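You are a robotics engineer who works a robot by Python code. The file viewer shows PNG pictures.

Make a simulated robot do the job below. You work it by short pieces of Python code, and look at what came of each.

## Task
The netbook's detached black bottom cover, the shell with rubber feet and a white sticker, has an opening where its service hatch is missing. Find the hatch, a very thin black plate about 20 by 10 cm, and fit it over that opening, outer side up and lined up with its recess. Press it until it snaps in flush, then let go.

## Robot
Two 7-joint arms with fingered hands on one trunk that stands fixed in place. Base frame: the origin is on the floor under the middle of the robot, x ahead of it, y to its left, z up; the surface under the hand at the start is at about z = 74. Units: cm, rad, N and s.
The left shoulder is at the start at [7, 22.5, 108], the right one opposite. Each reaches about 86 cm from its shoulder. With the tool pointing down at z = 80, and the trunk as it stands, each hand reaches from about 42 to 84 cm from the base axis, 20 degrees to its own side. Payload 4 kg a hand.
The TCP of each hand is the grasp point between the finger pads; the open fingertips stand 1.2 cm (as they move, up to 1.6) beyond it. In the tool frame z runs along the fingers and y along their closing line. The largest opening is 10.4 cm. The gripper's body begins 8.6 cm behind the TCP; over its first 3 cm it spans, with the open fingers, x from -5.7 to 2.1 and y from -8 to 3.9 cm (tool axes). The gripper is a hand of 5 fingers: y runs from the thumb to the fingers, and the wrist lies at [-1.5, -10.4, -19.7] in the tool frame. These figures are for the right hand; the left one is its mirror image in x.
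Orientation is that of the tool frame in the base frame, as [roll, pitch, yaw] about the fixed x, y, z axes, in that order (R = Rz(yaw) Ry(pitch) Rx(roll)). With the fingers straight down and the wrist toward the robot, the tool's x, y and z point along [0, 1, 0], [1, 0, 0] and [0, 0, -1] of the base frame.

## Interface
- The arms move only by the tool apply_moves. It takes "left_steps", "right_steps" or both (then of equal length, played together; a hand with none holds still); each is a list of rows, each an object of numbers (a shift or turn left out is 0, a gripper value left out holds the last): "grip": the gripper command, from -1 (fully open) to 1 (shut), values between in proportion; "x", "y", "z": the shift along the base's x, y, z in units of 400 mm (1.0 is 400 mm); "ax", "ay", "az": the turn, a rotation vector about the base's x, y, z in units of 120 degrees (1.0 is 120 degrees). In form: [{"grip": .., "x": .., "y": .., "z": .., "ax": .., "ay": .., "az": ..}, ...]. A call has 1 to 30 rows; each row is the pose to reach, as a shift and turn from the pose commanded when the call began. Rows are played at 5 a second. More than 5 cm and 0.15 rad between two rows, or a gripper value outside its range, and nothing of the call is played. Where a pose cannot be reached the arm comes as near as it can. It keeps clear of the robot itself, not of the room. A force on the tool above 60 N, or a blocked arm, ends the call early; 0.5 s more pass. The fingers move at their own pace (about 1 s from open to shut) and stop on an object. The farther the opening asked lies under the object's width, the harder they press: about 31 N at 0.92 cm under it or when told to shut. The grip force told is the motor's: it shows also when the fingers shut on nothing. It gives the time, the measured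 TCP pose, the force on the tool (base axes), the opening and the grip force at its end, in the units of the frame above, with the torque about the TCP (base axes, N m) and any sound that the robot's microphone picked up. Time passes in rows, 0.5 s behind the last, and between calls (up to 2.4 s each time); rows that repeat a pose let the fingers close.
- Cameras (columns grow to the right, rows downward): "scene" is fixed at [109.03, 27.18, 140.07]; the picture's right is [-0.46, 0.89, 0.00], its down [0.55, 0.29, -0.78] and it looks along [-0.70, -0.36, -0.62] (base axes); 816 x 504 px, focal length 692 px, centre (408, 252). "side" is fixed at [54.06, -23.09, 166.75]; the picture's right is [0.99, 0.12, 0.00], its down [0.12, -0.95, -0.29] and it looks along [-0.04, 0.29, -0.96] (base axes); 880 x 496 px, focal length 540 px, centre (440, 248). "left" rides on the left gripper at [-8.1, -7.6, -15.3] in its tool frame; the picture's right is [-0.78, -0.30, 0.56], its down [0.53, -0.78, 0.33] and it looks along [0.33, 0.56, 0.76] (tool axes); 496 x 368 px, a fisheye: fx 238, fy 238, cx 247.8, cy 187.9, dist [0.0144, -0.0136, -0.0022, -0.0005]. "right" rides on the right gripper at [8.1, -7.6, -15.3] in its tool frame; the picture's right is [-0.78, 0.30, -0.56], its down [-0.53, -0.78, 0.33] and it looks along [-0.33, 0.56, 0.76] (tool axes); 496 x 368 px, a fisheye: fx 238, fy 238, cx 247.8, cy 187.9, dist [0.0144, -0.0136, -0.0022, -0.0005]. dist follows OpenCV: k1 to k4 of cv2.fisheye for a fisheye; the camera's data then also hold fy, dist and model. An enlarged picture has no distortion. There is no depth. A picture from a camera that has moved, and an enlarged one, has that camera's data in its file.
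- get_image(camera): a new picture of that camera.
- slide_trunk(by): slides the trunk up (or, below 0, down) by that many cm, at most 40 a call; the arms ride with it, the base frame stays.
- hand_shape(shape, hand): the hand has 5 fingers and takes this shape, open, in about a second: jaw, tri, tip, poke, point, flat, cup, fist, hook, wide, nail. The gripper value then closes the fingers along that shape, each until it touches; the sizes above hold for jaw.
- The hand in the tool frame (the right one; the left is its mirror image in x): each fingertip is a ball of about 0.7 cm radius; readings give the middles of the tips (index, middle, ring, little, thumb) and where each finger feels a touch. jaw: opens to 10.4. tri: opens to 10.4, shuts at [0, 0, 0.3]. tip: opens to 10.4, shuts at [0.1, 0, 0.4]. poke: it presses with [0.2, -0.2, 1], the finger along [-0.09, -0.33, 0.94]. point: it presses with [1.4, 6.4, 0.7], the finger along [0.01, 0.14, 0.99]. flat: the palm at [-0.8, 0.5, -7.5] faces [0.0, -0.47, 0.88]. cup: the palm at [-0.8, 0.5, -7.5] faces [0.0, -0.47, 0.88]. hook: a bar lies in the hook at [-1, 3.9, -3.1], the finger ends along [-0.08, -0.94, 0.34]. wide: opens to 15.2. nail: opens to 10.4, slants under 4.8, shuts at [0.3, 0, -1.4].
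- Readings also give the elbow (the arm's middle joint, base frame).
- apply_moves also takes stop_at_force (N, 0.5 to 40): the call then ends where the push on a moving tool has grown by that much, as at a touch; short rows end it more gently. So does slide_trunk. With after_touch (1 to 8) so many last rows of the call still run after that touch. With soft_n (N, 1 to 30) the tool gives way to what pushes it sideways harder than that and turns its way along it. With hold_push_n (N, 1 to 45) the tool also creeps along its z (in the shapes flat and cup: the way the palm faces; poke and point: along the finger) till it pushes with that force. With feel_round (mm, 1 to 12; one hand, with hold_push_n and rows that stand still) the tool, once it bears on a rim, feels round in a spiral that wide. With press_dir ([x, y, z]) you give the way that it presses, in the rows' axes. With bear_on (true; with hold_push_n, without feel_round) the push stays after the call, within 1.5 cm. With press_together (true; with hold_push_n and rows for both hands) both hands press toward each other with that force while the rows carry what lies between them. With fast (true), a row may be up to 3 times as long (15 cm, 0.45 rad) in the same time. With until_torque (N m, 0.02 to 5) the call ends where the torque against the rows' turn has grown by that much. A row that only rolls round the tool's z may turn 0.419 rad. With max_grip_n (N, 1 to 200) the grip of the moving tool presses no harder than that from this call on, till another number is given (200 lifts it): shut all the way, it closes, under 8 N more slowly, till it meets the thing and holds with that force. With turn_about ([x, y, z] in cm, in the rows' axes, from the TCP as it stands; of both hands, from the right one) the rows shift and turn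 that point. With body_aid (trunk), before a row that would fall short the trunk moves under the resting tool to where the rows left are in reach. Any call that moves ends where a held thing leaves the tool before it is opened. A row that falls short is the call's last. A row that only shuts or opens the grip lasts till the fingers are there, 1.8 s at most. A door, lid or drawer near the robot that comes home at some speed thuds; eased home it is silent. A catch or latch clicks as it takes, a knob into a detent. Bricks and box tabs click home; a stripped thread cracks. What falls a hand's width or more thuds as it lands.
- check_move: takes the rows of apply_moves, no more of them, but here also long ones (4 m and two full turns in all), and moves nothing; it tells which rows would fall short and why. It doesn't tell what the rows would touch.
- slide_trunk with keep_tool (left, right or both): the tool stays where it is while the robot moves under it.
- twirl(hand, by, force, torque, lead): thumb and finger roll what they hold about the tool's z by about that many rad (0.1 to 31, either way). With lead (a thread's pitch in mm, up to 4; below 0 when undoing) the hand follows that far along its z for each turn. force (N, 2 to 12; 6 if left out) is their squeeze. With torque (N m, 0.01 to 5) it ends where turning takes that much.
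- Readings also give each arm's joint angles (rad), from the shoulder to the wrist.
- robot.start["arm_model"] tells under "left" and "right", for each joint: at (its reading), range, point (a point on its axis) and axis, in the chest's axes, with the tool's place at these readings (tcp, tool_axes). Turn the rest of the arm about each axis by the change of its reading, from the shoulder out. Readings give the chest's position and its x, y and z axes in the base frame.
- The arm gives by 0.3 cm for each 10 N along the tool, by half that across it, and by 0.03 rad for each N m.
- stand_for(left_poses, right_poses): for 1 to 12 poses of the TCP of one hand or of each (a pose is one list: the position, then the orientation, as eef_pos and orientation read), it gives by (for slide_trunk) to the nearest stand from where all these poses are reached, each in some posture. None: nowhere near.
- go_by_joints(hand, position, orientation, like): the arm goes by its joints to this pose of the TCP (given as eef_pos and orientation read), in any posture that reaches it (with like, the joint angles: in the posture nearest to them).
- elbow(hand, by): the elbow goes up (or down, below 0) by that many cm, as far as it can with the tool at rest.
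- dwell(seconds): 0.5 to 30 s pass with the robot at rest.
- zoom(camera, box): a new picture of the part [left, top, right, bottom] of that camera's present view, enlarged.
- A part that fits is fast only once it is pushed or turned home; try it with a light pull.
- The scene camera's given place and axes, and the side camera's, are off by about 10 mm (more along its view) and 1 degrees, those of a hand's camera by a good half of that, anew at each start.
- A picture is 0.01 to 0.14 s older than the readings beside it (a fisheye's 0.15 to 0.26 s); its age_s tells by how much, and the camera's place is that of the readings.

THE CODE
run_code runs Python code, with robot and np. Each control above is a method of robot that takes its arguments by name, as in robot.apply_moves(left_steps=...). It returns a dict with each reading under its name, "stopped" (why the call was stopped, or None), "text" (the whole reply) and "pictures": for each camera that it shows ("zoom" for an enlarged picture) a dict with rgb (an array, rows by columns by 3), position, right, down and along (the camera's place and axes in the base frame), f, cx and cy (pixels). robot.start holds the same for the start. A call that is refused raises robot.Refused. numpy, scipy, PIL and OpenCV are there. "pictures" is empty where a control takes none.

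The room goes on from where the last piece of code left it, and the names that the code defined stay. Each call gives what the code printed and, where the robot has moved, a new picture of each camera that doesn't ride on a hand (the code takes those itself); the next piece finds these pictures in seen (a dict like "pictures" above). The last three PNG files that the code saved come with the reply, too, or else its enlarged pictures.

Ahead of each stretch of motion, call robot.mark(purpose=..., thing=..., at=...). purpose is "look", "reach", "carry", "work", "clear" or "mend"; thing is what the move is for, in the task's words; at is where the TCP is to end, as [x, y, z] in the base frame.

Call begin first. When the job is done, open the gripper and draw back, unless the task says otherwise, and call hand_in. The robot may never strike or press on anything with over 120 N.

Request:
begin()

```text
The code runs in /workdir/runs/start0.
time: 0.0
left_eef_pos: [55.23, 26.13, 101.64]
left_orientation: [3.141, 0.0, 1.57]
left_ft_force: [-0.3, -1.3, -0.2]
left_moment: [0.03, -0.01, 0.0]
left_finger_gap: 10.37
left_finger_force: 0.0
left_shape: jaw
left_fingertips: [[-0.55, 5.78, 0.29], [1.09, 5.91, 0.48], [2.79, 5.95, 0.0], [4.38, 5.62, -1.92], [0.01, -5.92, 0.27]]
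left_joint angles: [1.073, 0.627, -0.37, 1.906, 0.798, -2.009, 0.546]
left_elbow: [31.97, 41.31, 96.78]
right_eef_pos: [57.19, -21.29, 96.3]
right_orientation: [3.141, -0.001, 1.572]
right_ft_force: [0.1, -0.5, 0.3]
right_moment: [0.01, 0.0, -0.03]
right_finger_gap: 10.35
right_finger_force: 0.0
right_shape: jaw
right_fingertips: [[0.62, 5.75, 0.29], [-1.11, 5.92, 0.4], [-2.81, 5.88, -0.07], [-4.24, 5.75, -1.9], [-0.06, -5.94, 0.23]]
right_joint angles: [1.26, 0.794, -0.902, 1.897, -2.185, 1.658, -2.29]
right_elbow: [30.49, -45.01, 101.85]
trunk travel left (down, up): [-57.5, 36.5]
chest position: [0.08, -0.08, 108.09]
chest axes: [[1.0, -0.0002, -0.0002], [0.0002, 1.0, 0.0], [0.0002, 0.0, 1.0]]
at 0 s; pictures: scene, side
```

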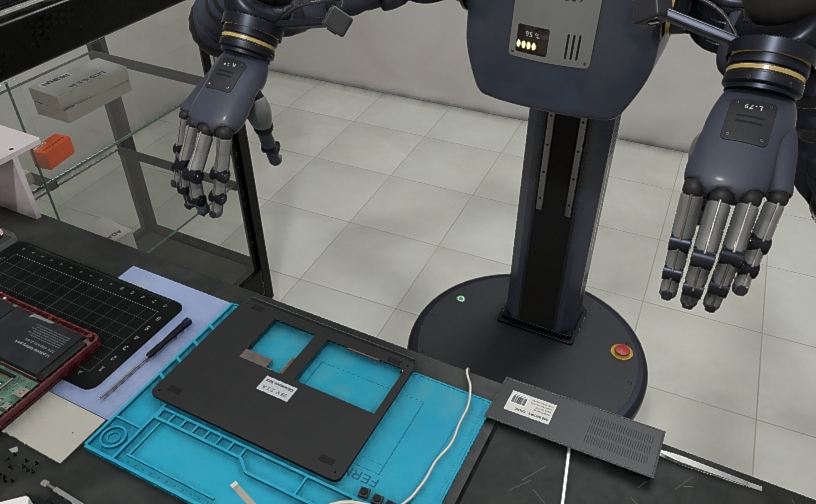

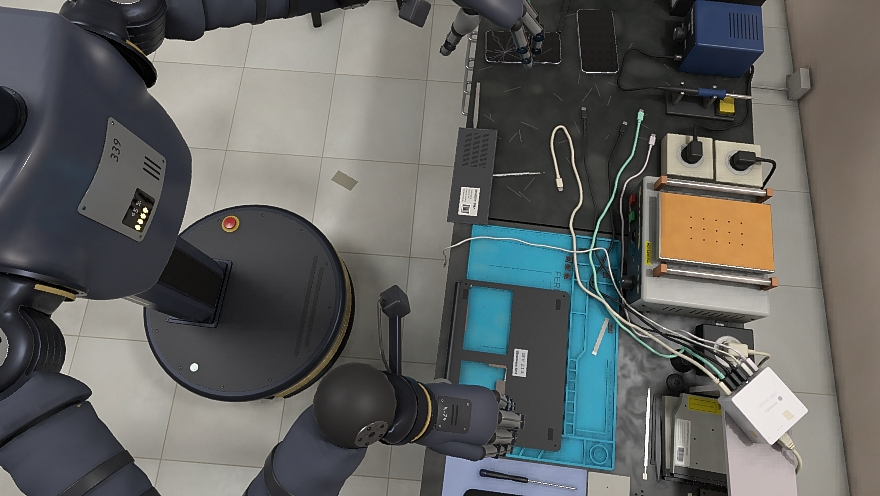

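```python
import numpy as np, cv2
from PIL import Image
print(robot.start.keys())
for k,v in robot.start['pictures'].items():
    print(k,{a:(b if a!='rgb' else b.shape) for a,b in v.items()})
def save(p,name):
    Image.fromarray(p['rgb'] if isinstance(p,dict) else p).save(name)
Z={}
Z['s_h']=robot.zoom(camera='scene',box=[470,350,690,500])['pictures']['zoom']
Z['s_c']=robot.zoom(camera='scene',box=[140,280,440,500])['pictures']['zoom']
Z['t_h']=robot.zoom(camera='side',box=[410,110,560,240])['pictures']['zoom']
for k in Z:
    save(Z[k],k+'.png'); print(k,{a:(b if a!='rgb' else b.shape) for a,b in Z[k].items()})
```

```text
dict_keys(['stopped', 'text', 'time', 'left_eef_pos', 'left_orientation', 'left_ft_force', 'left_moment', 'left_finger_gap', 'left_finger_force', 'left_shape', 'left_fingertips', 'left_joint angles', 'left_elbow', 'right_eef_pos', 'right_orientation', 'right_ft_force', 'right_moment', 'right_finger_gap', 'right_finger_force', 'right_shape', 'right_fingertips', 'right_joint angles', 'right_elbow', 'trunk travel left (down, up)', 'chest position', 'chest axes', 'pictures', 'arm_model'])
scene {'position': array([109.03,  27.18, 140.07]), 'right': array([-0.4619,  0.8869,  0.    ]), 'down': array([ 0.5501,  0.2865, -0.7844]), 'along': array([-0.6957, -0.3624, -0.6202]), 'f': 692.4, 'cx': 408.0, 'cy': 252.0, 'age_s': 0.039, 'rgb': (504, 816, 3)}
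right {'position': array([ 49.68, -12.93, 111.62]), 'right': array([ 0.2967, -0.7763,  0.5562]), 'down': array([-0.7772, -0.5347, -0.3317]), 'along': array([ 0.5549, -0.3339, -0.762 ]), 'f': 238.0, 'cx': 247.8, 'cy': 187.9, 'fy': 238.0, 'dist': array([ 0.0144, -0.0136, -0.0022, -0.0005]), 'model': 'fisheye', 'age_s': 0.228, 'rgb': (368, 496, 3)}
left {'position': array([ 47.67,  17.94, 116.8 ]), 'right': array([-0.2955, -0.7762, -0.557 ]), 'down': array([-0.7772,  0.5343, -0.3322]), 'along': array([ 0.5555,  0.3347, -0.7612]), 'f': 238.0, 'cx': 247.8, 'cy': 187.9, 'fy': 238.0, 'dist': array([ 0.0144, -0.0136, -0.0022, -0.0005]), 'model': 'fisheye', 'age_s': 0.177, 'rgb': (368, 496, 3)}
side {'position': array([ 54.06, -23.09, 166.75]), 'right': array([0.9927, 0.1207, 0.    ]), 'down': array([ 0.1154, -0.9488, -0.2941]), 'along': array([-0.0355,  0.2919, -0.9558]), 'f': 539.5, 'cx': 440.0, 'cy': 248.0, 'age_s': 0.016, 'rgb': (496, 880, 3)}
s_h {'position': array([109.03,  27.18, 140.07]), 'right': array([-0.4619,  0.8869,  0.    ]), 'down': array([ 0.5501,  0.2865, -0.7844]), 'along': array([-0.6957, -0.3624, -0.6202]), 'f': 2326.3, 'cx': -169.9, 'cy': -329.3, 'age_s': 0.039, 'rgb': (504, 816, 3)}
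s_c {'position': array([109.03,  27.18, 140.07]), 'right': array([-0.4619,  0.8869,  0.    ]), 'down': array([ 0.5501,  0.2865, -0.7844]), 'along': array([-0.6957, -0.3624, -0.6202]), 'f': 1586.1, 'cx': 678.3, 'cy': -64.1, 'age_s': 0.039, 'rgb': (504, 816, 3)}
t_h {'position': array([ 54.06, -23.09, 166.75]), 'right': array([0.9927, 0.1207, 0.    ]), 'down': array([ 0.1154, -0.9488, -0.2941]), 'along': array([-0.0355,  0.2919, -0.9558]), 'f': 2058.5, 'cx': 268.3, 'cy': 526.5, 'age_s': 0.016, 'rgb': (496, 880, 3)}
at 0 s; pictures: s_h.png, s_c.png, t_h.png
```

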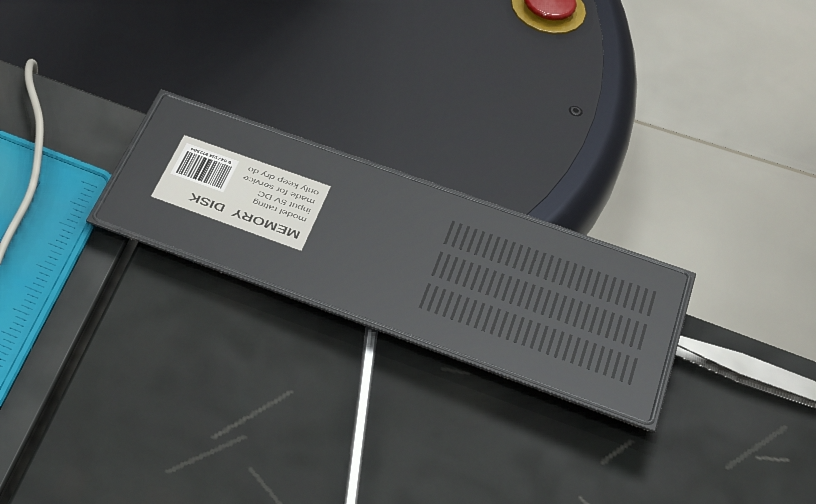

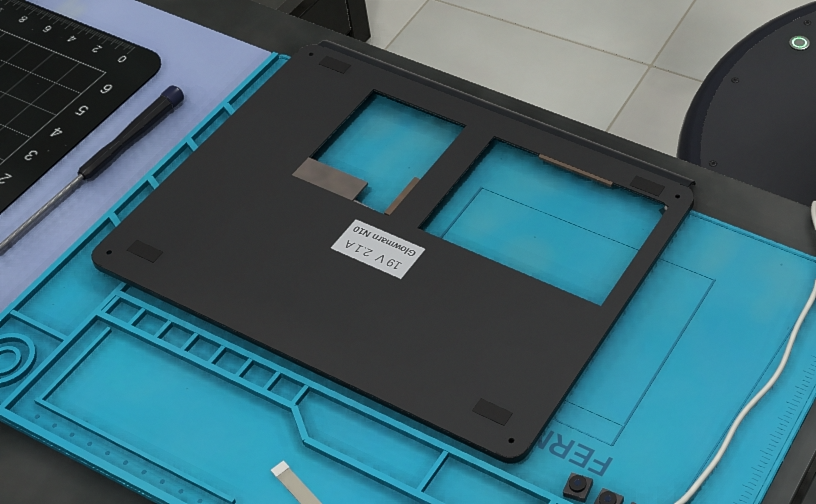

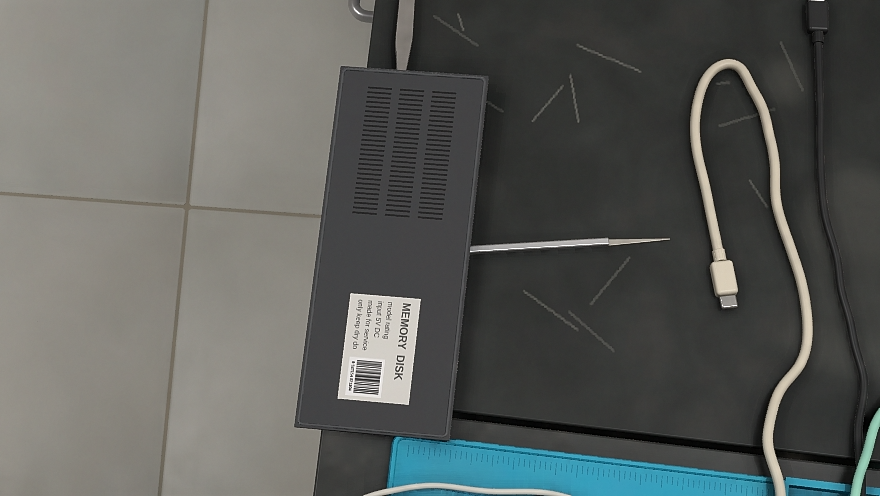

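```python
Z['t_c']=robot.zoom(camera='side',box=[420,270,600,470])['pictures']['zoom']
Z['s_c2']=robot.zoom(camera='scene',box=[230,305,420,420])['pictures']['zoom']
Z['t_c2']=robot.zoom(camera='side',box=[430,275,560,390])['pictures']['zoom']
for k in ['t_c','s_c2','t_c2']:
    save(Z[k],k+'.png'); print(k,{a:(b if a!='rgb' else b.shape) for a,b in Z[k].items()})
```

```text
t_c {'position': array([ 54.06, -23.09, 166.75]), 'right': array([0.9927, 0.1207, 0.    ]), 'down': array([ 0.1154, -0.9488, -0.2941]), 'along': array([-0.0355,  0.2919, -0.9558]), 'f': 1338.0, 'cx': 266.4, 'cy': -54.6, 'age_s': 0.016, 'rgb': (496, 880, 3)}
s_c2 {'position': array([109.03,  27.18, 140.07]), 'right': array([-0.4619,  0.8869,  0.    ]), 'down': array([ 0.5501,  0.2865, -0.7844]), 'along': array([-0.6957, -0.3624, -0.6202]), 'f': 2973.5, 'cx': 764.5, 'cy': -222.6, 'age_s': 0.039, 'rgb': (504, 816, 3)}
t_c2 {'position': array([ 54.06, -23.09, 166.75]), 'right': array([0.9927, 0.1207, 0.    ]), 'down': array([ 0.1154, -0.9488, -0.2941]), 'along': array([-0.0355,  0.2919, -0.9558]), 'f': 2327.0, 'cx': 202.8, 'cy': -116.5, 'age_s': 0.016, 'rgb': (496, 880, 3)}
at 0 s; pictures: t_c.png, s_c2.png, t_c2.png
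```

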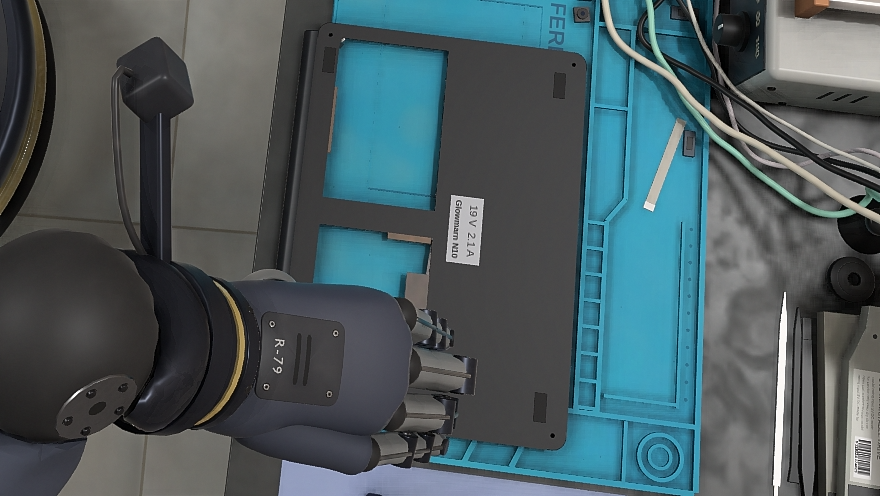

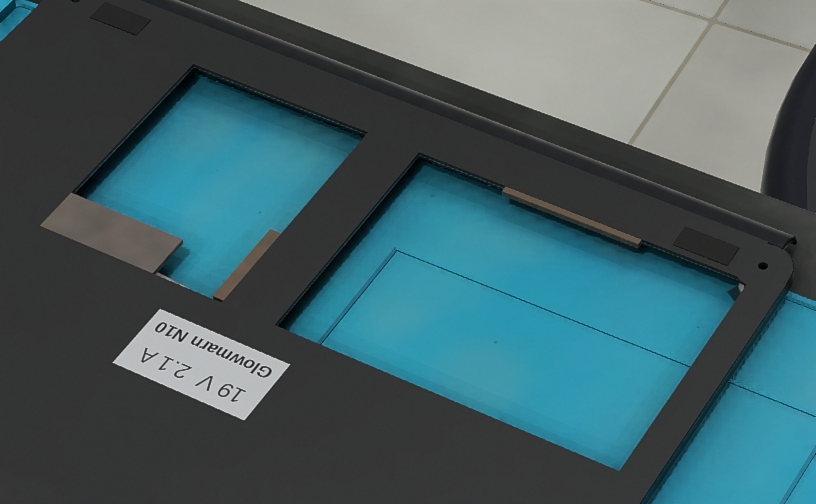

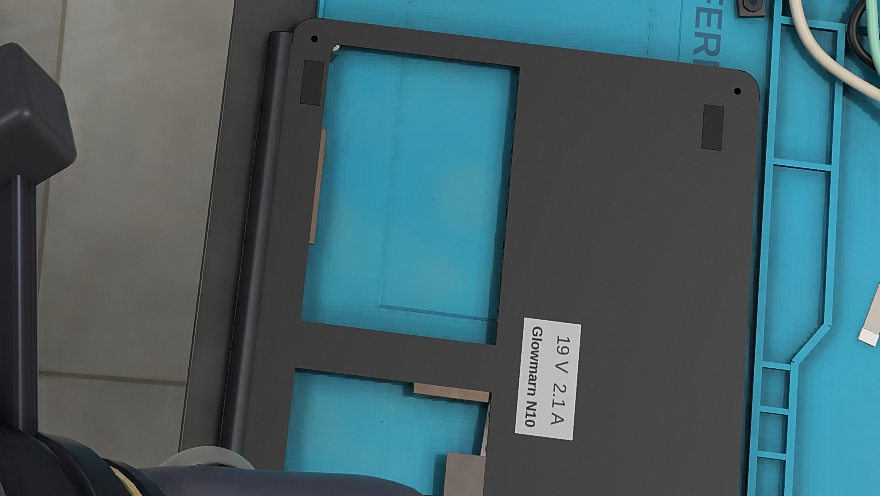

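```python
for h in ['left','right']:
    Z[h]=robot.get_image(camera=h)['pictures'][h]
    save(cv2.resize(Z[h]['rgb'],None,fx=2,fy=2,interpolation=cv2.INTER_CUBIC),h+'.png')
print(robot.start['arm_model'])
```

```text
{'left': {'at': [1.07303, 0.62675, -0.37053, 1.9059, 0.79727, -2.00957, 0.54594], 'range': [[-1.15192, 2.96706], [-0.40143, 2.56563], [-2.56563, 2.56563], [0.03491, 2.51327], [-2.86234, 2.86234], [-2.00713, 2.00713], [-3.00197, 3.00197]], 'point': [[6.98, 15.5, 0.01], [6.98, 22.5, 0.01], [14.03, 28.31, -3.82], [31.73, 41.27, -11.31], [37.08, 37.52, -3.59], [44.72, 27.62, 13.38], [48.03, 27.62, 8.99]], 'axis': [[0.0, -1.0, 0.0], [0.4773, 0.0, 0.8787], [-0.7117, -0.5866, 0.3866], [0.3076, -0.7549, -0.5792], [-0.3624, 0.4699, -0.8049], [-0.4146, -0.8547, -0.3123], [-0.6016, 0.0, 0.7988]], 'slides': [False, False, False, False, False, False, False], 'tcp': [55.16, 26.12, -6.35], 'tool_axes': [[-0.0002, 1.0, -0.0002], [1.0, 0.0002, -0.0003], [-0.0003, -0.0002, -1.0]]}, 'right': {'at': [1.25978, 0.79465, -0.90251, 1.8963, -2.18585, 1.65859, -2.29022], 'range': [[-1.15192, 2.96706], [-0.40143, 2.56563], [-2.56563, 2.56563], [0.03491, 2.51327], [-2.86234, 2.86234], [-2.00713, 2.00713], [-3.00197, 3.00197]], 'point': [[6.98, -15.5, 0.01], [6.98, -22.5, 0.01], [13.58, -29.57, -2.11], [30.43, -44.95, -6.23], [36.84, -38.52, -1.75], [46.78, -22.73, 8.06], [50.09, -22.73, 3.67]], 'axis': [[0.0, -1.0, 0.0], [-0.3059, 0.0, -0.9521], [0.6669, -0.7136, -0.2143], [-0.181, -0.4341, 0.8825], [0.4715, 0.7492, 0.4652], [-0.6005, 0.6591, -0.4527], [0.6019, -0.0001, -0.7985]], 'slides': [False, False, False, False, False, False, False], 'tcp': [57.23, -21.23, -11.67], 'tool_axes': [[0.0002, 1.0, 0.0001], [1.0, -0.0002, 0.0001], [0.0001, 0.0001, -1.0]]}}
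at 0 s; pictures: left.png, right.png
```

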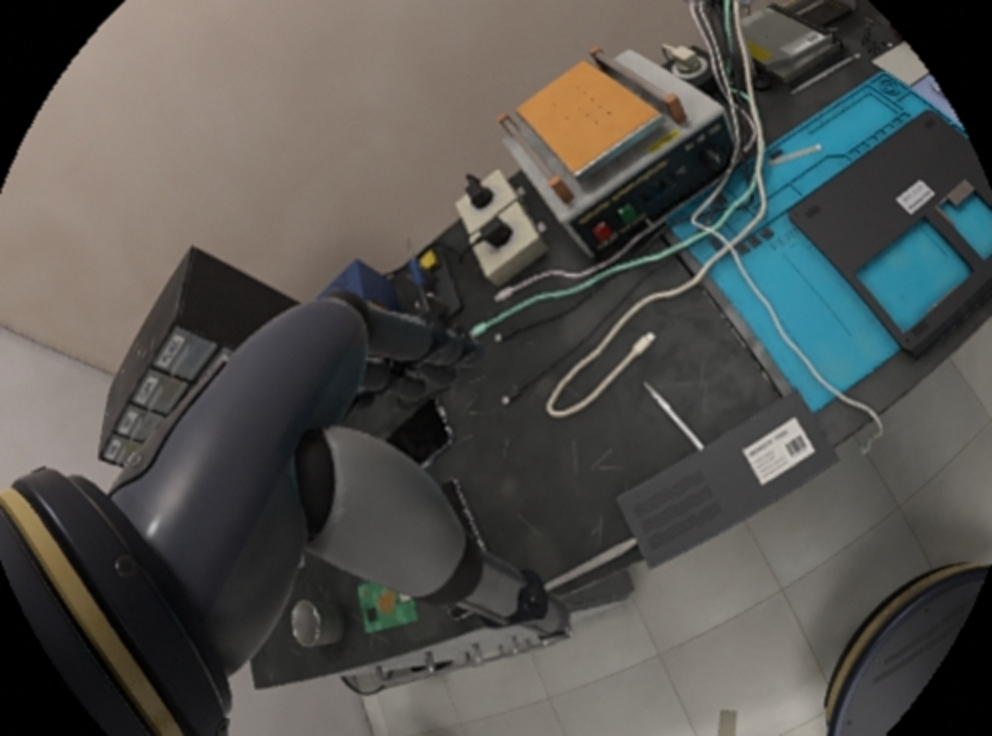

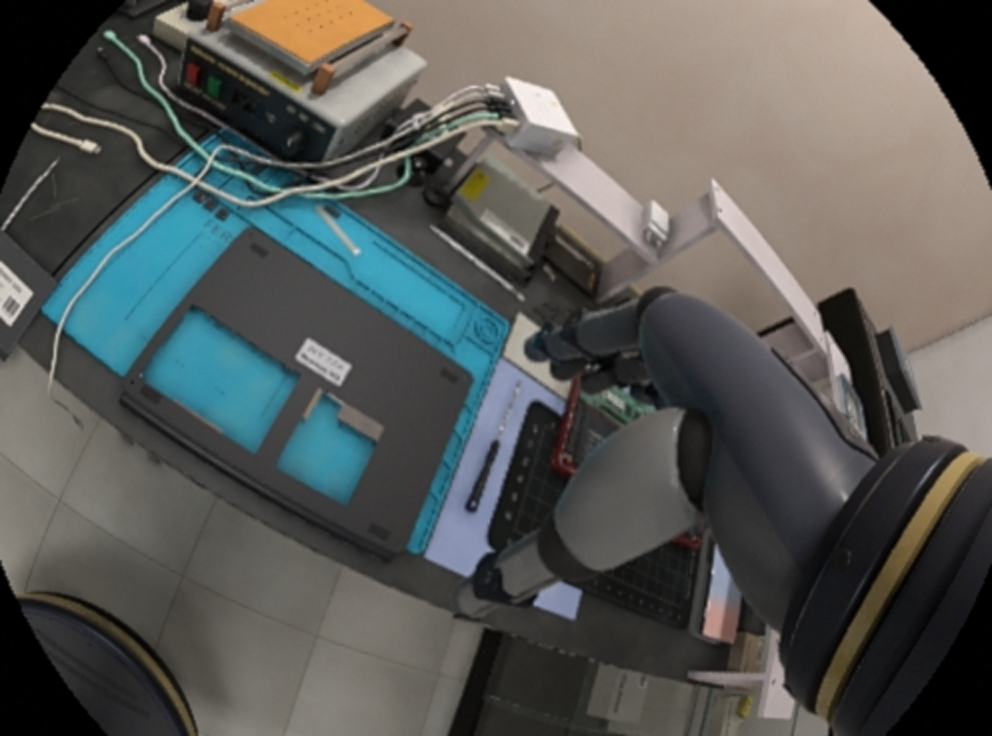

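```python
def ray(p,u,v):
    if p.get('model')=='fisheye':
        K=np.array([[p['f'],0,p['cx']],[0,p['fy'],p['cy']],[0,0,1.]])
        x,y=cv2.fisheye.undistortPoints(np.array([[[u,v]]],float),K,np.array(p['dist'],float))[0,0]
    else:
        x=(u-p['cx'])/p['f']; y=(v-p['cy'])/p['f']
    d=np.array(p['along'])+x*np.array(p['right'])+y*np.array(p['down'])
    return np.array(p['position'],float), d/np.linalg.norm(d)
def onz(p,u,v,z):
    o,d=ray(p,u,v); return o+d*(z-o[2])/d[2]
def tri(*obs):
    A=np.zeros((3,3));b=np.zeros(3);rs=[]
    for p,u,v in obs:
        o,d=ray(p,u,v);M=np.eye(3)-np.outer(d,d);A+=M;b+=M@o;rs.append((o,M))
    X=np.linalg.solve(A,b)
    return X,[np.linalg.norm(M@(X-o)) for o,M in rs]
def proj(p,X):
    X=np.atleast_2d(X)-np.array(p['position'])
    c=np.stack([X@p['right'],X@p['down'],X@p['along']],1)
    if p.get('model')=='fisheye':
        K=np.array([[p['f'],0,p['cx']],[0,p['fy'],p['cy']],[0,0,1.]])
        return cv2.fisheye.projectPoints(c.reshape(-1,1,3),np.zeros(3),np.zeros(3),K,np.array(p['dist'],float))[0][:,0]
    return np.stack([p['cx']+p['f']*c[:,0]/c[:,2],p['cy']+p['f']*c[:,1]/c[:,2]],1)
np.set_printoptions(precision=2,suppress=True,linewidth=150)
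H={'near-right':((162,90),(294,427)),'far-right':((87,221),(450,439)),'far-left':((654,430),(489,76)),'near-left':((696,273),(341,66))}
for k,(a,b) in H.items():
    print(k,*tri((Z['s_h'],*a),(Z['t_h'],*b)))
C={'big near-left':((746,280),(333,44)),'big far-left':((620,470),(520,67)),'big far-right':((276,324),(496,345)),'big near-right':((419,153),(301,320)),'small near-left':((368,132),(295,368)),'hole':((763,266),(314,38)),'st1':((290,365),(524,318)),'st2':((245,420),(581,324)),'st3':((113,362),(573,440)),'st4':((160,309),(515,433))}
for k,(a,b) in C.items():
    print(k,*tri((Z['s_c2'],*a),(Z['t_c2'],*b)))
for k,(a,b) in {'hole far-left':((511,441),(574,65)),'hole far-right':((109,252),(553,435))}.items():
    print(k,*tri((Z['s_c'],*a),(Z['t_c'],*b)))
for uv in [(194,65),(41,225),(73,194),(215,298)]:
    print(uv,onz(Z['s_c2'],*uv,75))
```

```text
near-right [51.07 10.83 73.21] [np.float64(0.24632272553068996), np.float64(0.24632272553068169)]
far-right [58.58 10.86 73.9 ] [np.float64(0.2328282520195626), np.float64(0.23282825201956028)]
far-left [58.6  30.25 74.65] [np.float64(0.3895625470334316), np.float64(0.3895625470334382)]
near-left [51.15 30.26 74.01] [np.float64(0.36218567422575954), np.float64(0.3621856742257608)]
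big near-left [56.64 -0.87 74.19] [np.float64(0.1307003146846946), np.float64(0.13070031468469984)]
big far-left [64.28 -0.83 73.98] [np.float64(0.16801678936315453), np.float64(0.16801678936315292)]
big far-right [ 64.3  -12.18  74.09] [np.float64(0.05981899328077819), np.float64(0.059818993280777756)]
big near-right [ 56.61 -12.17  74.18] [np.float64(0.03348382816197374), np.float64(0.03348382816197339)]
small near-left [ 56.58 -14.05  74.2 ] [np.float64(0.02633023116862437), np.float64(0.026330231168623822)]
hole [55.85 -0.7  74.12] [np.float64(0.1199071987872111), np.float64(0.11990719878721262)]
st1 [ 65.32 -10.99  73.99] [np.float64(0.05630768531818097), np.float64(0.056307685318183656)]
st2 [ 67.57 -10.96  74.01] [np.float64(0.05300433326572051), np.float64(0.05300433326573655)]
st3 [ 67.6  -15.47  74.08] [np.float64(0.016902968197155338), np.float64(0.016902968197152212)]
st4 [ 65.34 -15.48  74.07] [np.float64(0.012431536437619947), np.float64(0.012431536437622763)]
hole far-left [73.18 -0.73 73.76] [np.float64(0.159268152231096), np.float64(0.15926815223111362)]
hole far-right [ 73.25 -25.73  74.09] [np.float64(0.10474536025982195), np.float64(0.10474536025982327)]
(194, 65) [ 57.25 -20.01  75.  ]
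(41, 225) [ 64.92 -19.98  75.  ]
(73, 194) [ 63.47 -19.92  75.  ]
(215, 298) [ 64.88 -13.72  75.  ]
at 0 s; pictures: none, as the robot has not moved
```

```python
def zz(cam,box,name,gain=1.0,gam=1.0):
    p=robot.zoom(camera=cam,box=box)['pictures']['zoom']; Z[name]=p
    im=np.clip((p['rgb']/255.*gain),0,1)**gam*255
    save(im.astype(np.uint8),name+'.png'); return p
zz('scene',[225,305,361,389],'a1',2.2)
zz('scene',[295,335,431,419],'a2',2.2)
zz('side',[430,272,576,355],'a3',2.2)
```

```text
at 0 s; pictures: a1.png, a2.png, a3.png
```

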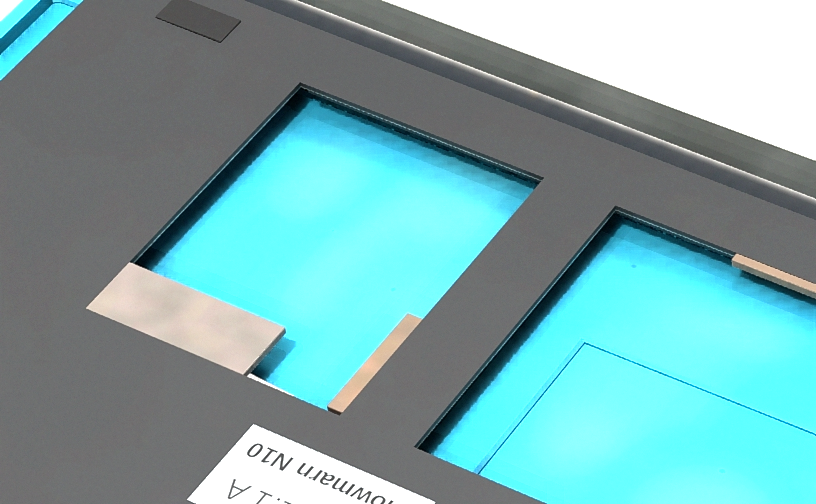

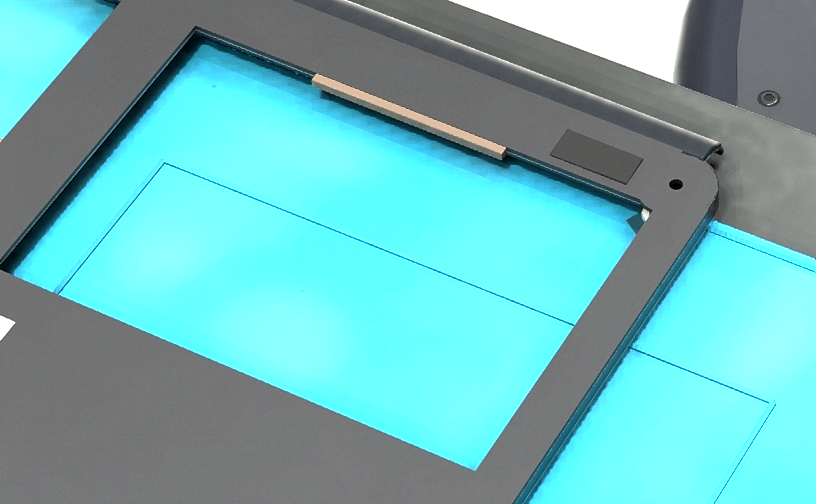

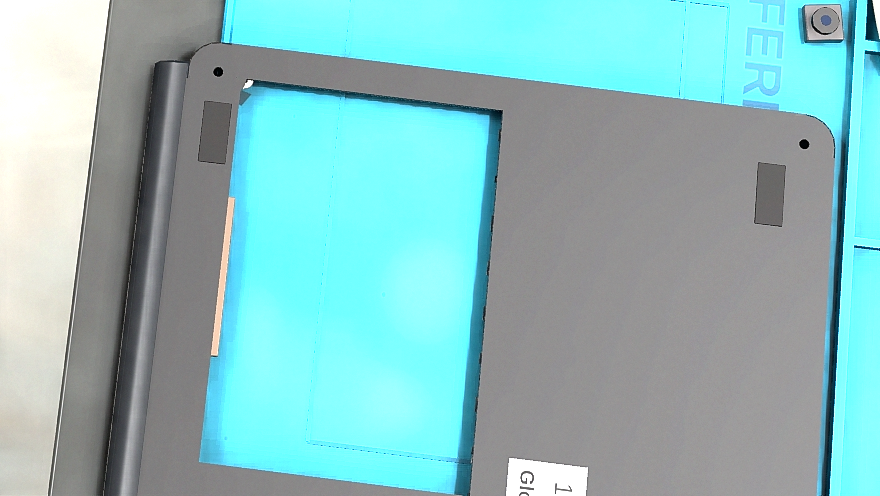

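```python
zz('scene',[470,365,606,449],'b1',1.8)
zz('scene',[580,410,716,494],'b2',1.8)
zz('side',[400,60,600,240],'b3',1.8)
```

```text
at 0 s; pictures: b1.png, b2.png, b3.png
```

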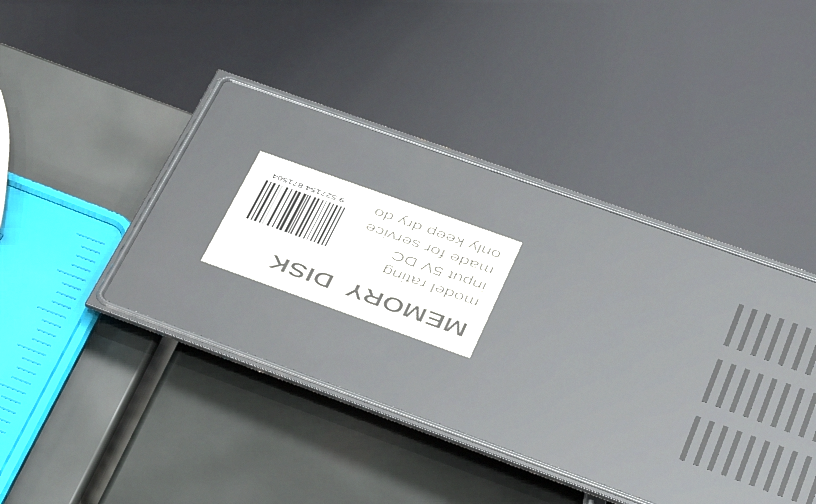

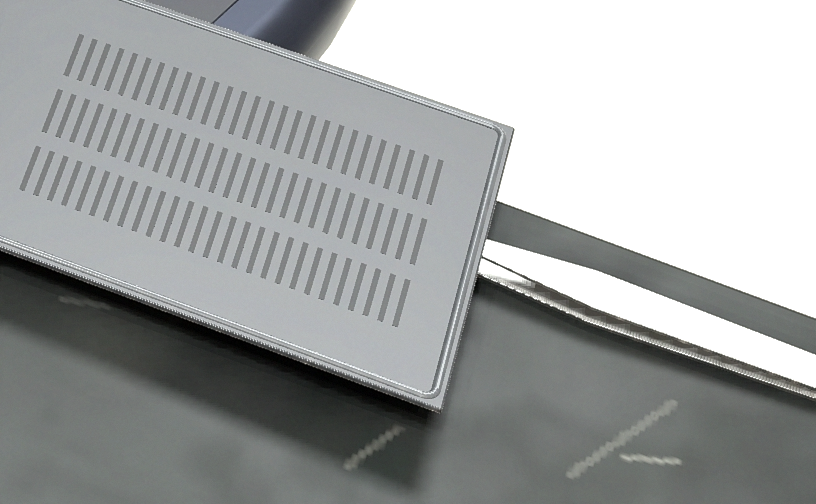

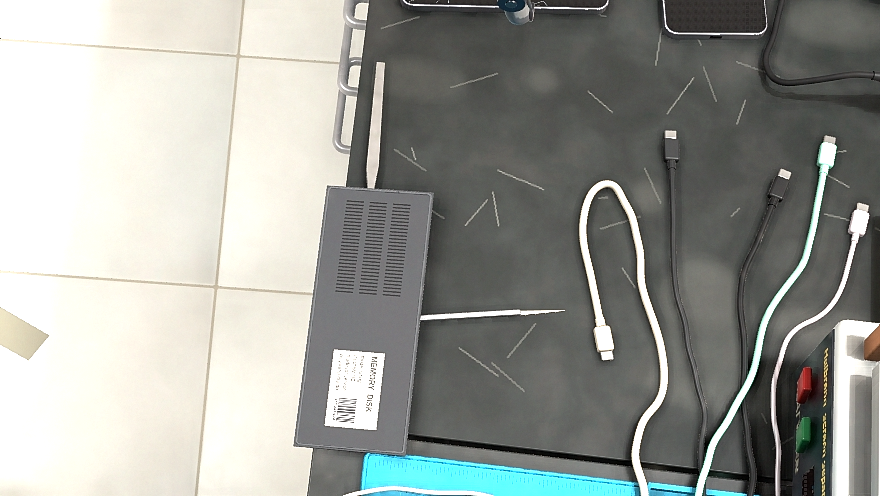

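```python
for n,(c,b) in {'l_h':('left',[295,175,445,295]),'l_c':('left',[385,50,496,190]),'r_c':('right',[50,105,250,290])}.items():
    p=zz(c,b,n,1.5); print(n,{a:(b if a!='rgb' else b.shape) for a,b in p.items()})
```

```text
l_h {'position': array([ 47.67,  17.94, 116.8 ]), 'right': array([-0.3 , -0.78, -0.56]), 'down': array([-0.78,  0.53, -0.33]), 'along': array([ 0.56,  0.33, -0.76]), 'f': 491.7, 'cx': -99.2, 'cy': 103.8, 'age_s': 0.177, 'rgb': (496, 496, 3)}
l_c {'position': array([ 47.67,  17.94, 116.8 ]), 'right': array([-0.3 , -0.78, -0.56]), 'down': array([-0.78,  0.53, -0.33]), 'along': array([ 0.56,  0.33, -0.76]), 'f': 229.7, 'cx': 3.2, 'cy': 492.4, 'age_s': 0.177, 'rgb': (496, 496, 3)}
r_c {'position': array([ 49.68, -12.93, 111.62]), 'right': array([ 0.3 , -0.78,  0.56]), 'down': array([-0.78, -0.53, -0.33]), 'along': array([ 0.55, -0.33, -0.76]), 'f': 408.8, 'cx': 491.8, 'cy': 220.3, 'age_s': 0.228, 'rgb': (496, 496, 3)}
at 0 s; pictures: l_h.png, l_c.png, r_c.png
```

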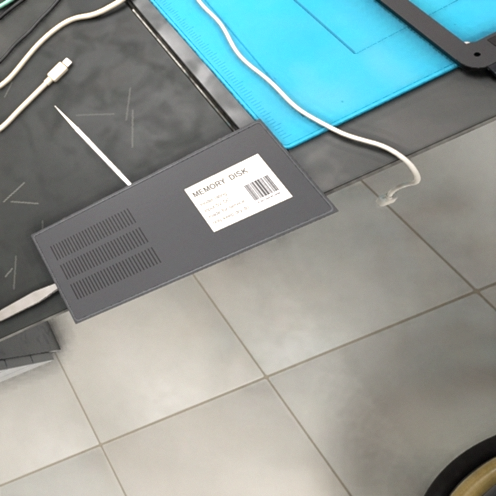

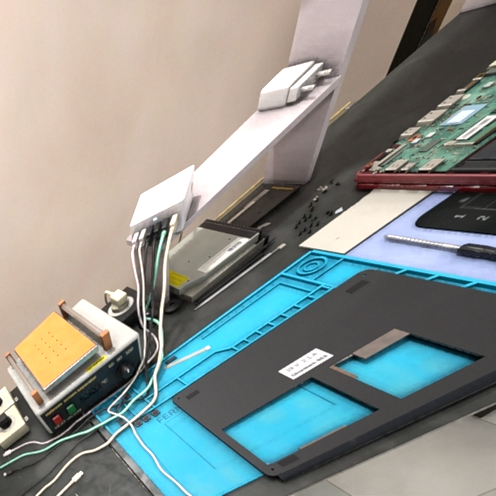

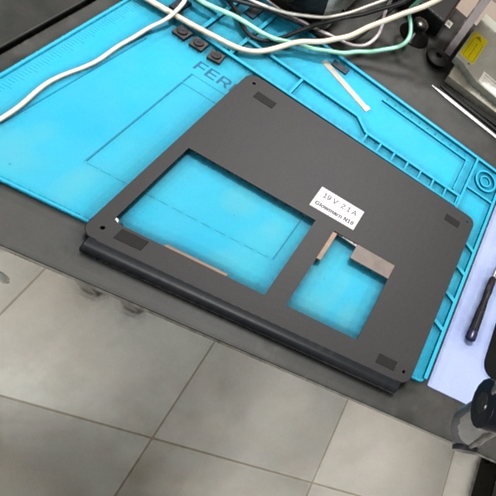

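```python
def zz2(cam,box,name,gain=1.0,s=2):
    p=robot.zoom(camera=cam,box=box)['pictures']['zoom']; Z[name]=p
    im=np.clip((p['rgb']*gain),0,255).astype(np.uint8)
    save(cv2.resize(im,None,fx=s,fy=s,interpolation=cv2.INTER_CUBIC),name+'.png'); return p
zz2('left',[310,195,415,285],'l_h2',1.6)
zz2('right',[60,140,200,260],'r_c2',1.6)
zz2('left',[425,85,496,165],'l_c2',1.6)
for n in ['l_h2','r_c2','l_c2']: print(Z[n]['f'],Z[n]['cx'],Z[n]['cy'])
```

```text
773.6 -207.1 32.0
587.2 615.3 206.1
244.8 -29.2 524.9
at 0 s; pictures: l_h2.png, r_c2.png, l_c2.png
```

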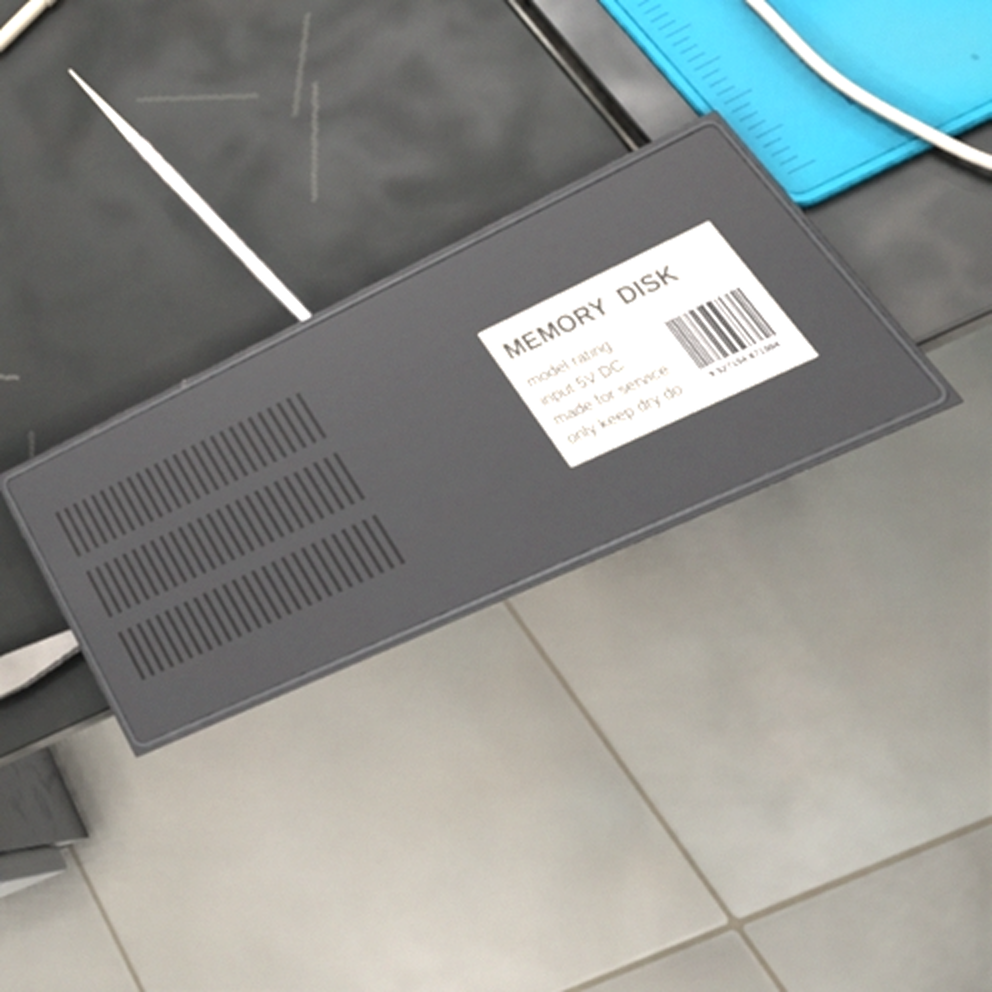

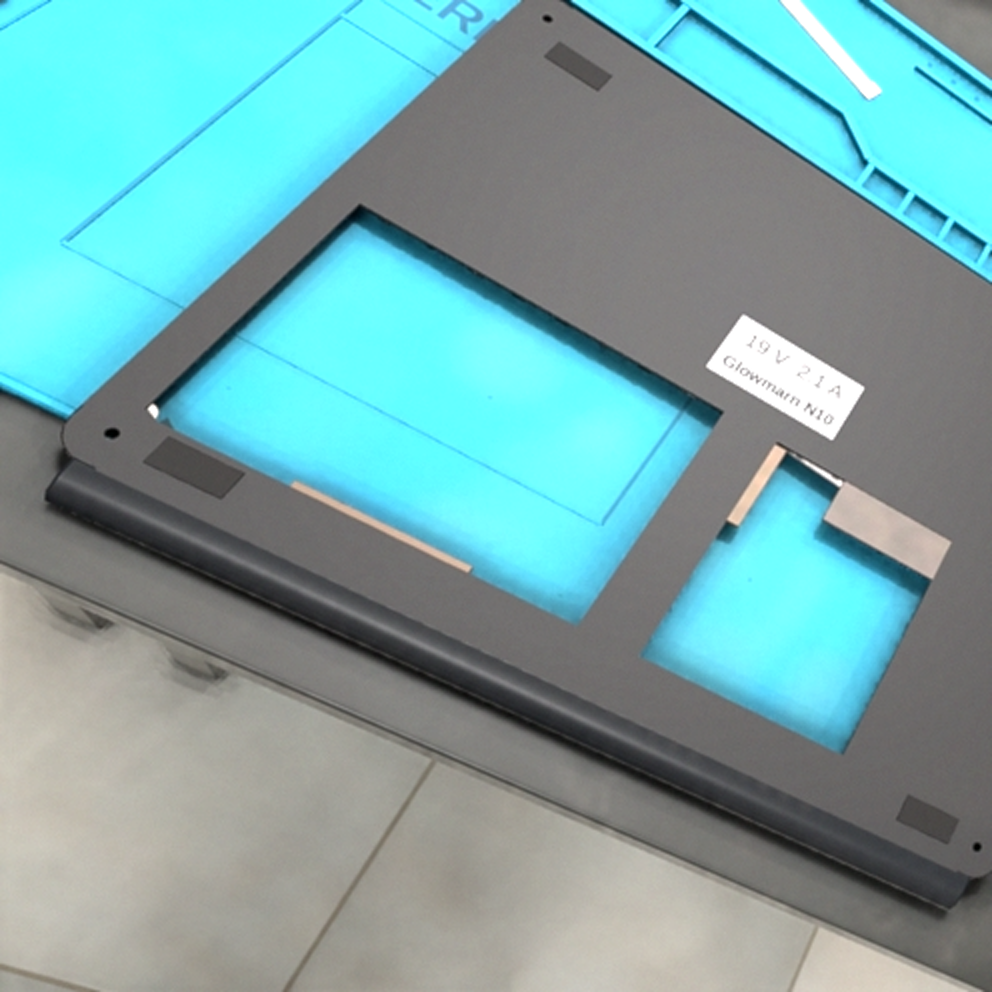

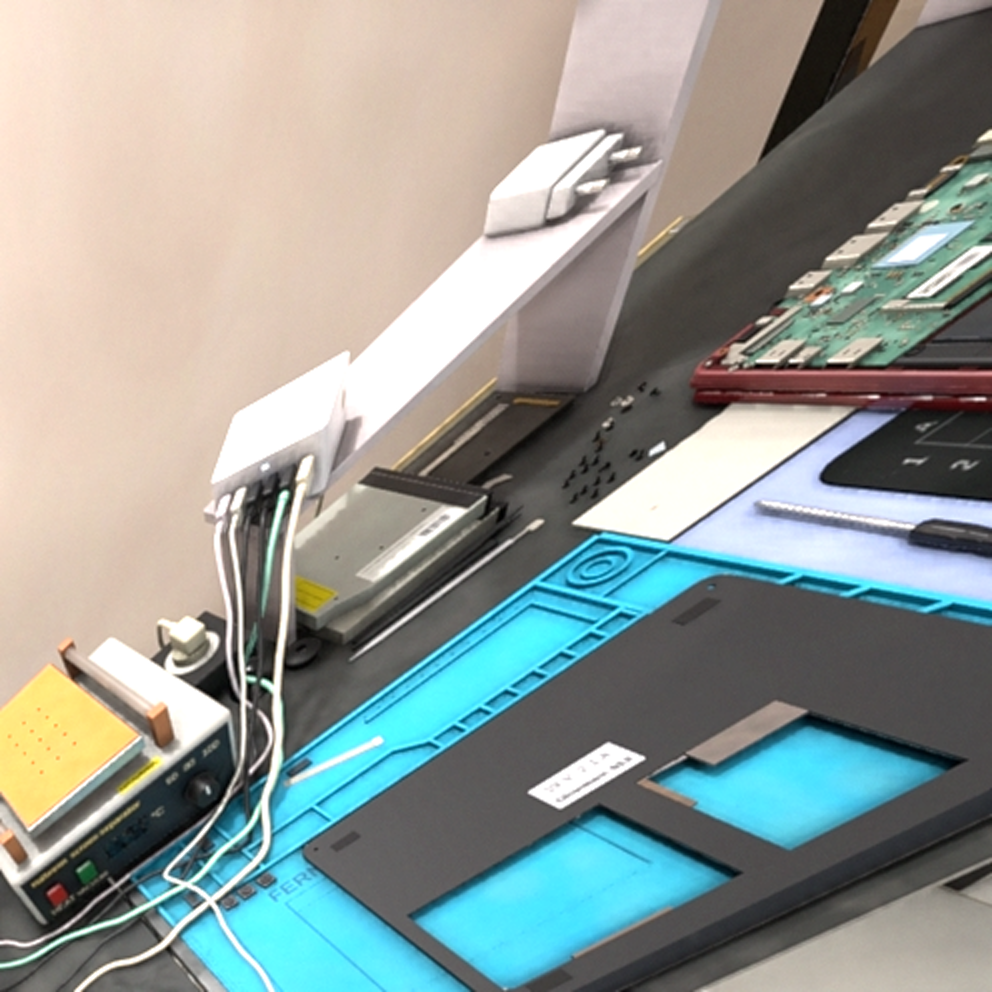

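```python
from scipy.spatial.transform import Rotation as Rot
def Rof(o): return Rot.from_euler('xyz',o).as_matrix()
def tips(r,h): return np.array(r[h+'_eef_pos'])+np.array(r[h+'_fingertips'])@Rof(r[h+'_orientation']).T
def overlay(p,pts,name,rad=0.7,gain=1.3,s=1,lines=None):
    im=np.clip(p['rgb']*gain,0,255).astype(np.uint8)
    im=np.ascontiguousarray(cv2.resize(im,None,fx=s,fy=s,interpolation=cv2.INTER_CUBIC))
    if pts is not None:
      for X,uv in zip(pts,proj(p,pts)):
        d=(X-p['position'])@p['along']
        cv2.circle(im,(int(uv[0]*s*16),int(uv[1]*s*16)),max(16,int(16*s*p['f']*rad/d)),(255,0,0),1,cv2.LINE_AA,4)
    for L in (lines or []):
        uv=proj(p,np.array(L))*s
        cv2.polylines(im,[np.round(uv*16).astype(np.int32)],True,(255,255,0),1,cv2.LINE_AA,4)
    save(im,name+'.png')
S0=robot.start
Z['s_rt']=robot.zoom(camera='scene',box=[150,125,310,225])['pictures']['zoom']
Z['s_lt']=robot.zoom(camera='scene',box=[640,225,800,325])['pictures']['zoom']
Z['t_lt']=robot.zoom(camera='side',box=[420,0,566,83])['pictures']['zoom']
overlay(Z['s_rt'],tips(S0,'right'),'s_rt');overlay(Z['s_lt'],tips(S0,'left'),'s_lt');overlay(Z['t_lt'],tips(S0,'left'),'t_lt')
print(proj(Z['s_rt'],tips(S0,'right')),proj(Z['s_lt'],tips(S0,'left')),proj(Z['t_lt'],tips(S0,'left')))
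```

```text
[[343.55 435.27]
 [277.88 422.65]
 [215.56 384.29]
 [153.39 295.88]
 [634.14 181.79]] [[ 84.32 346.28]
 [181.35 390.35]
 [295.76 402.82]
 [435.85 332.06]
 [246.96 -11.55]] [[661.88 379.84]
 [671.03 327.13]
 [681.05 254.57]
 [685.29 142.74]
 [174.68 308.71]]
at 0 s; pictures: s_rt.png, s_lt.png, t_lt.png
```

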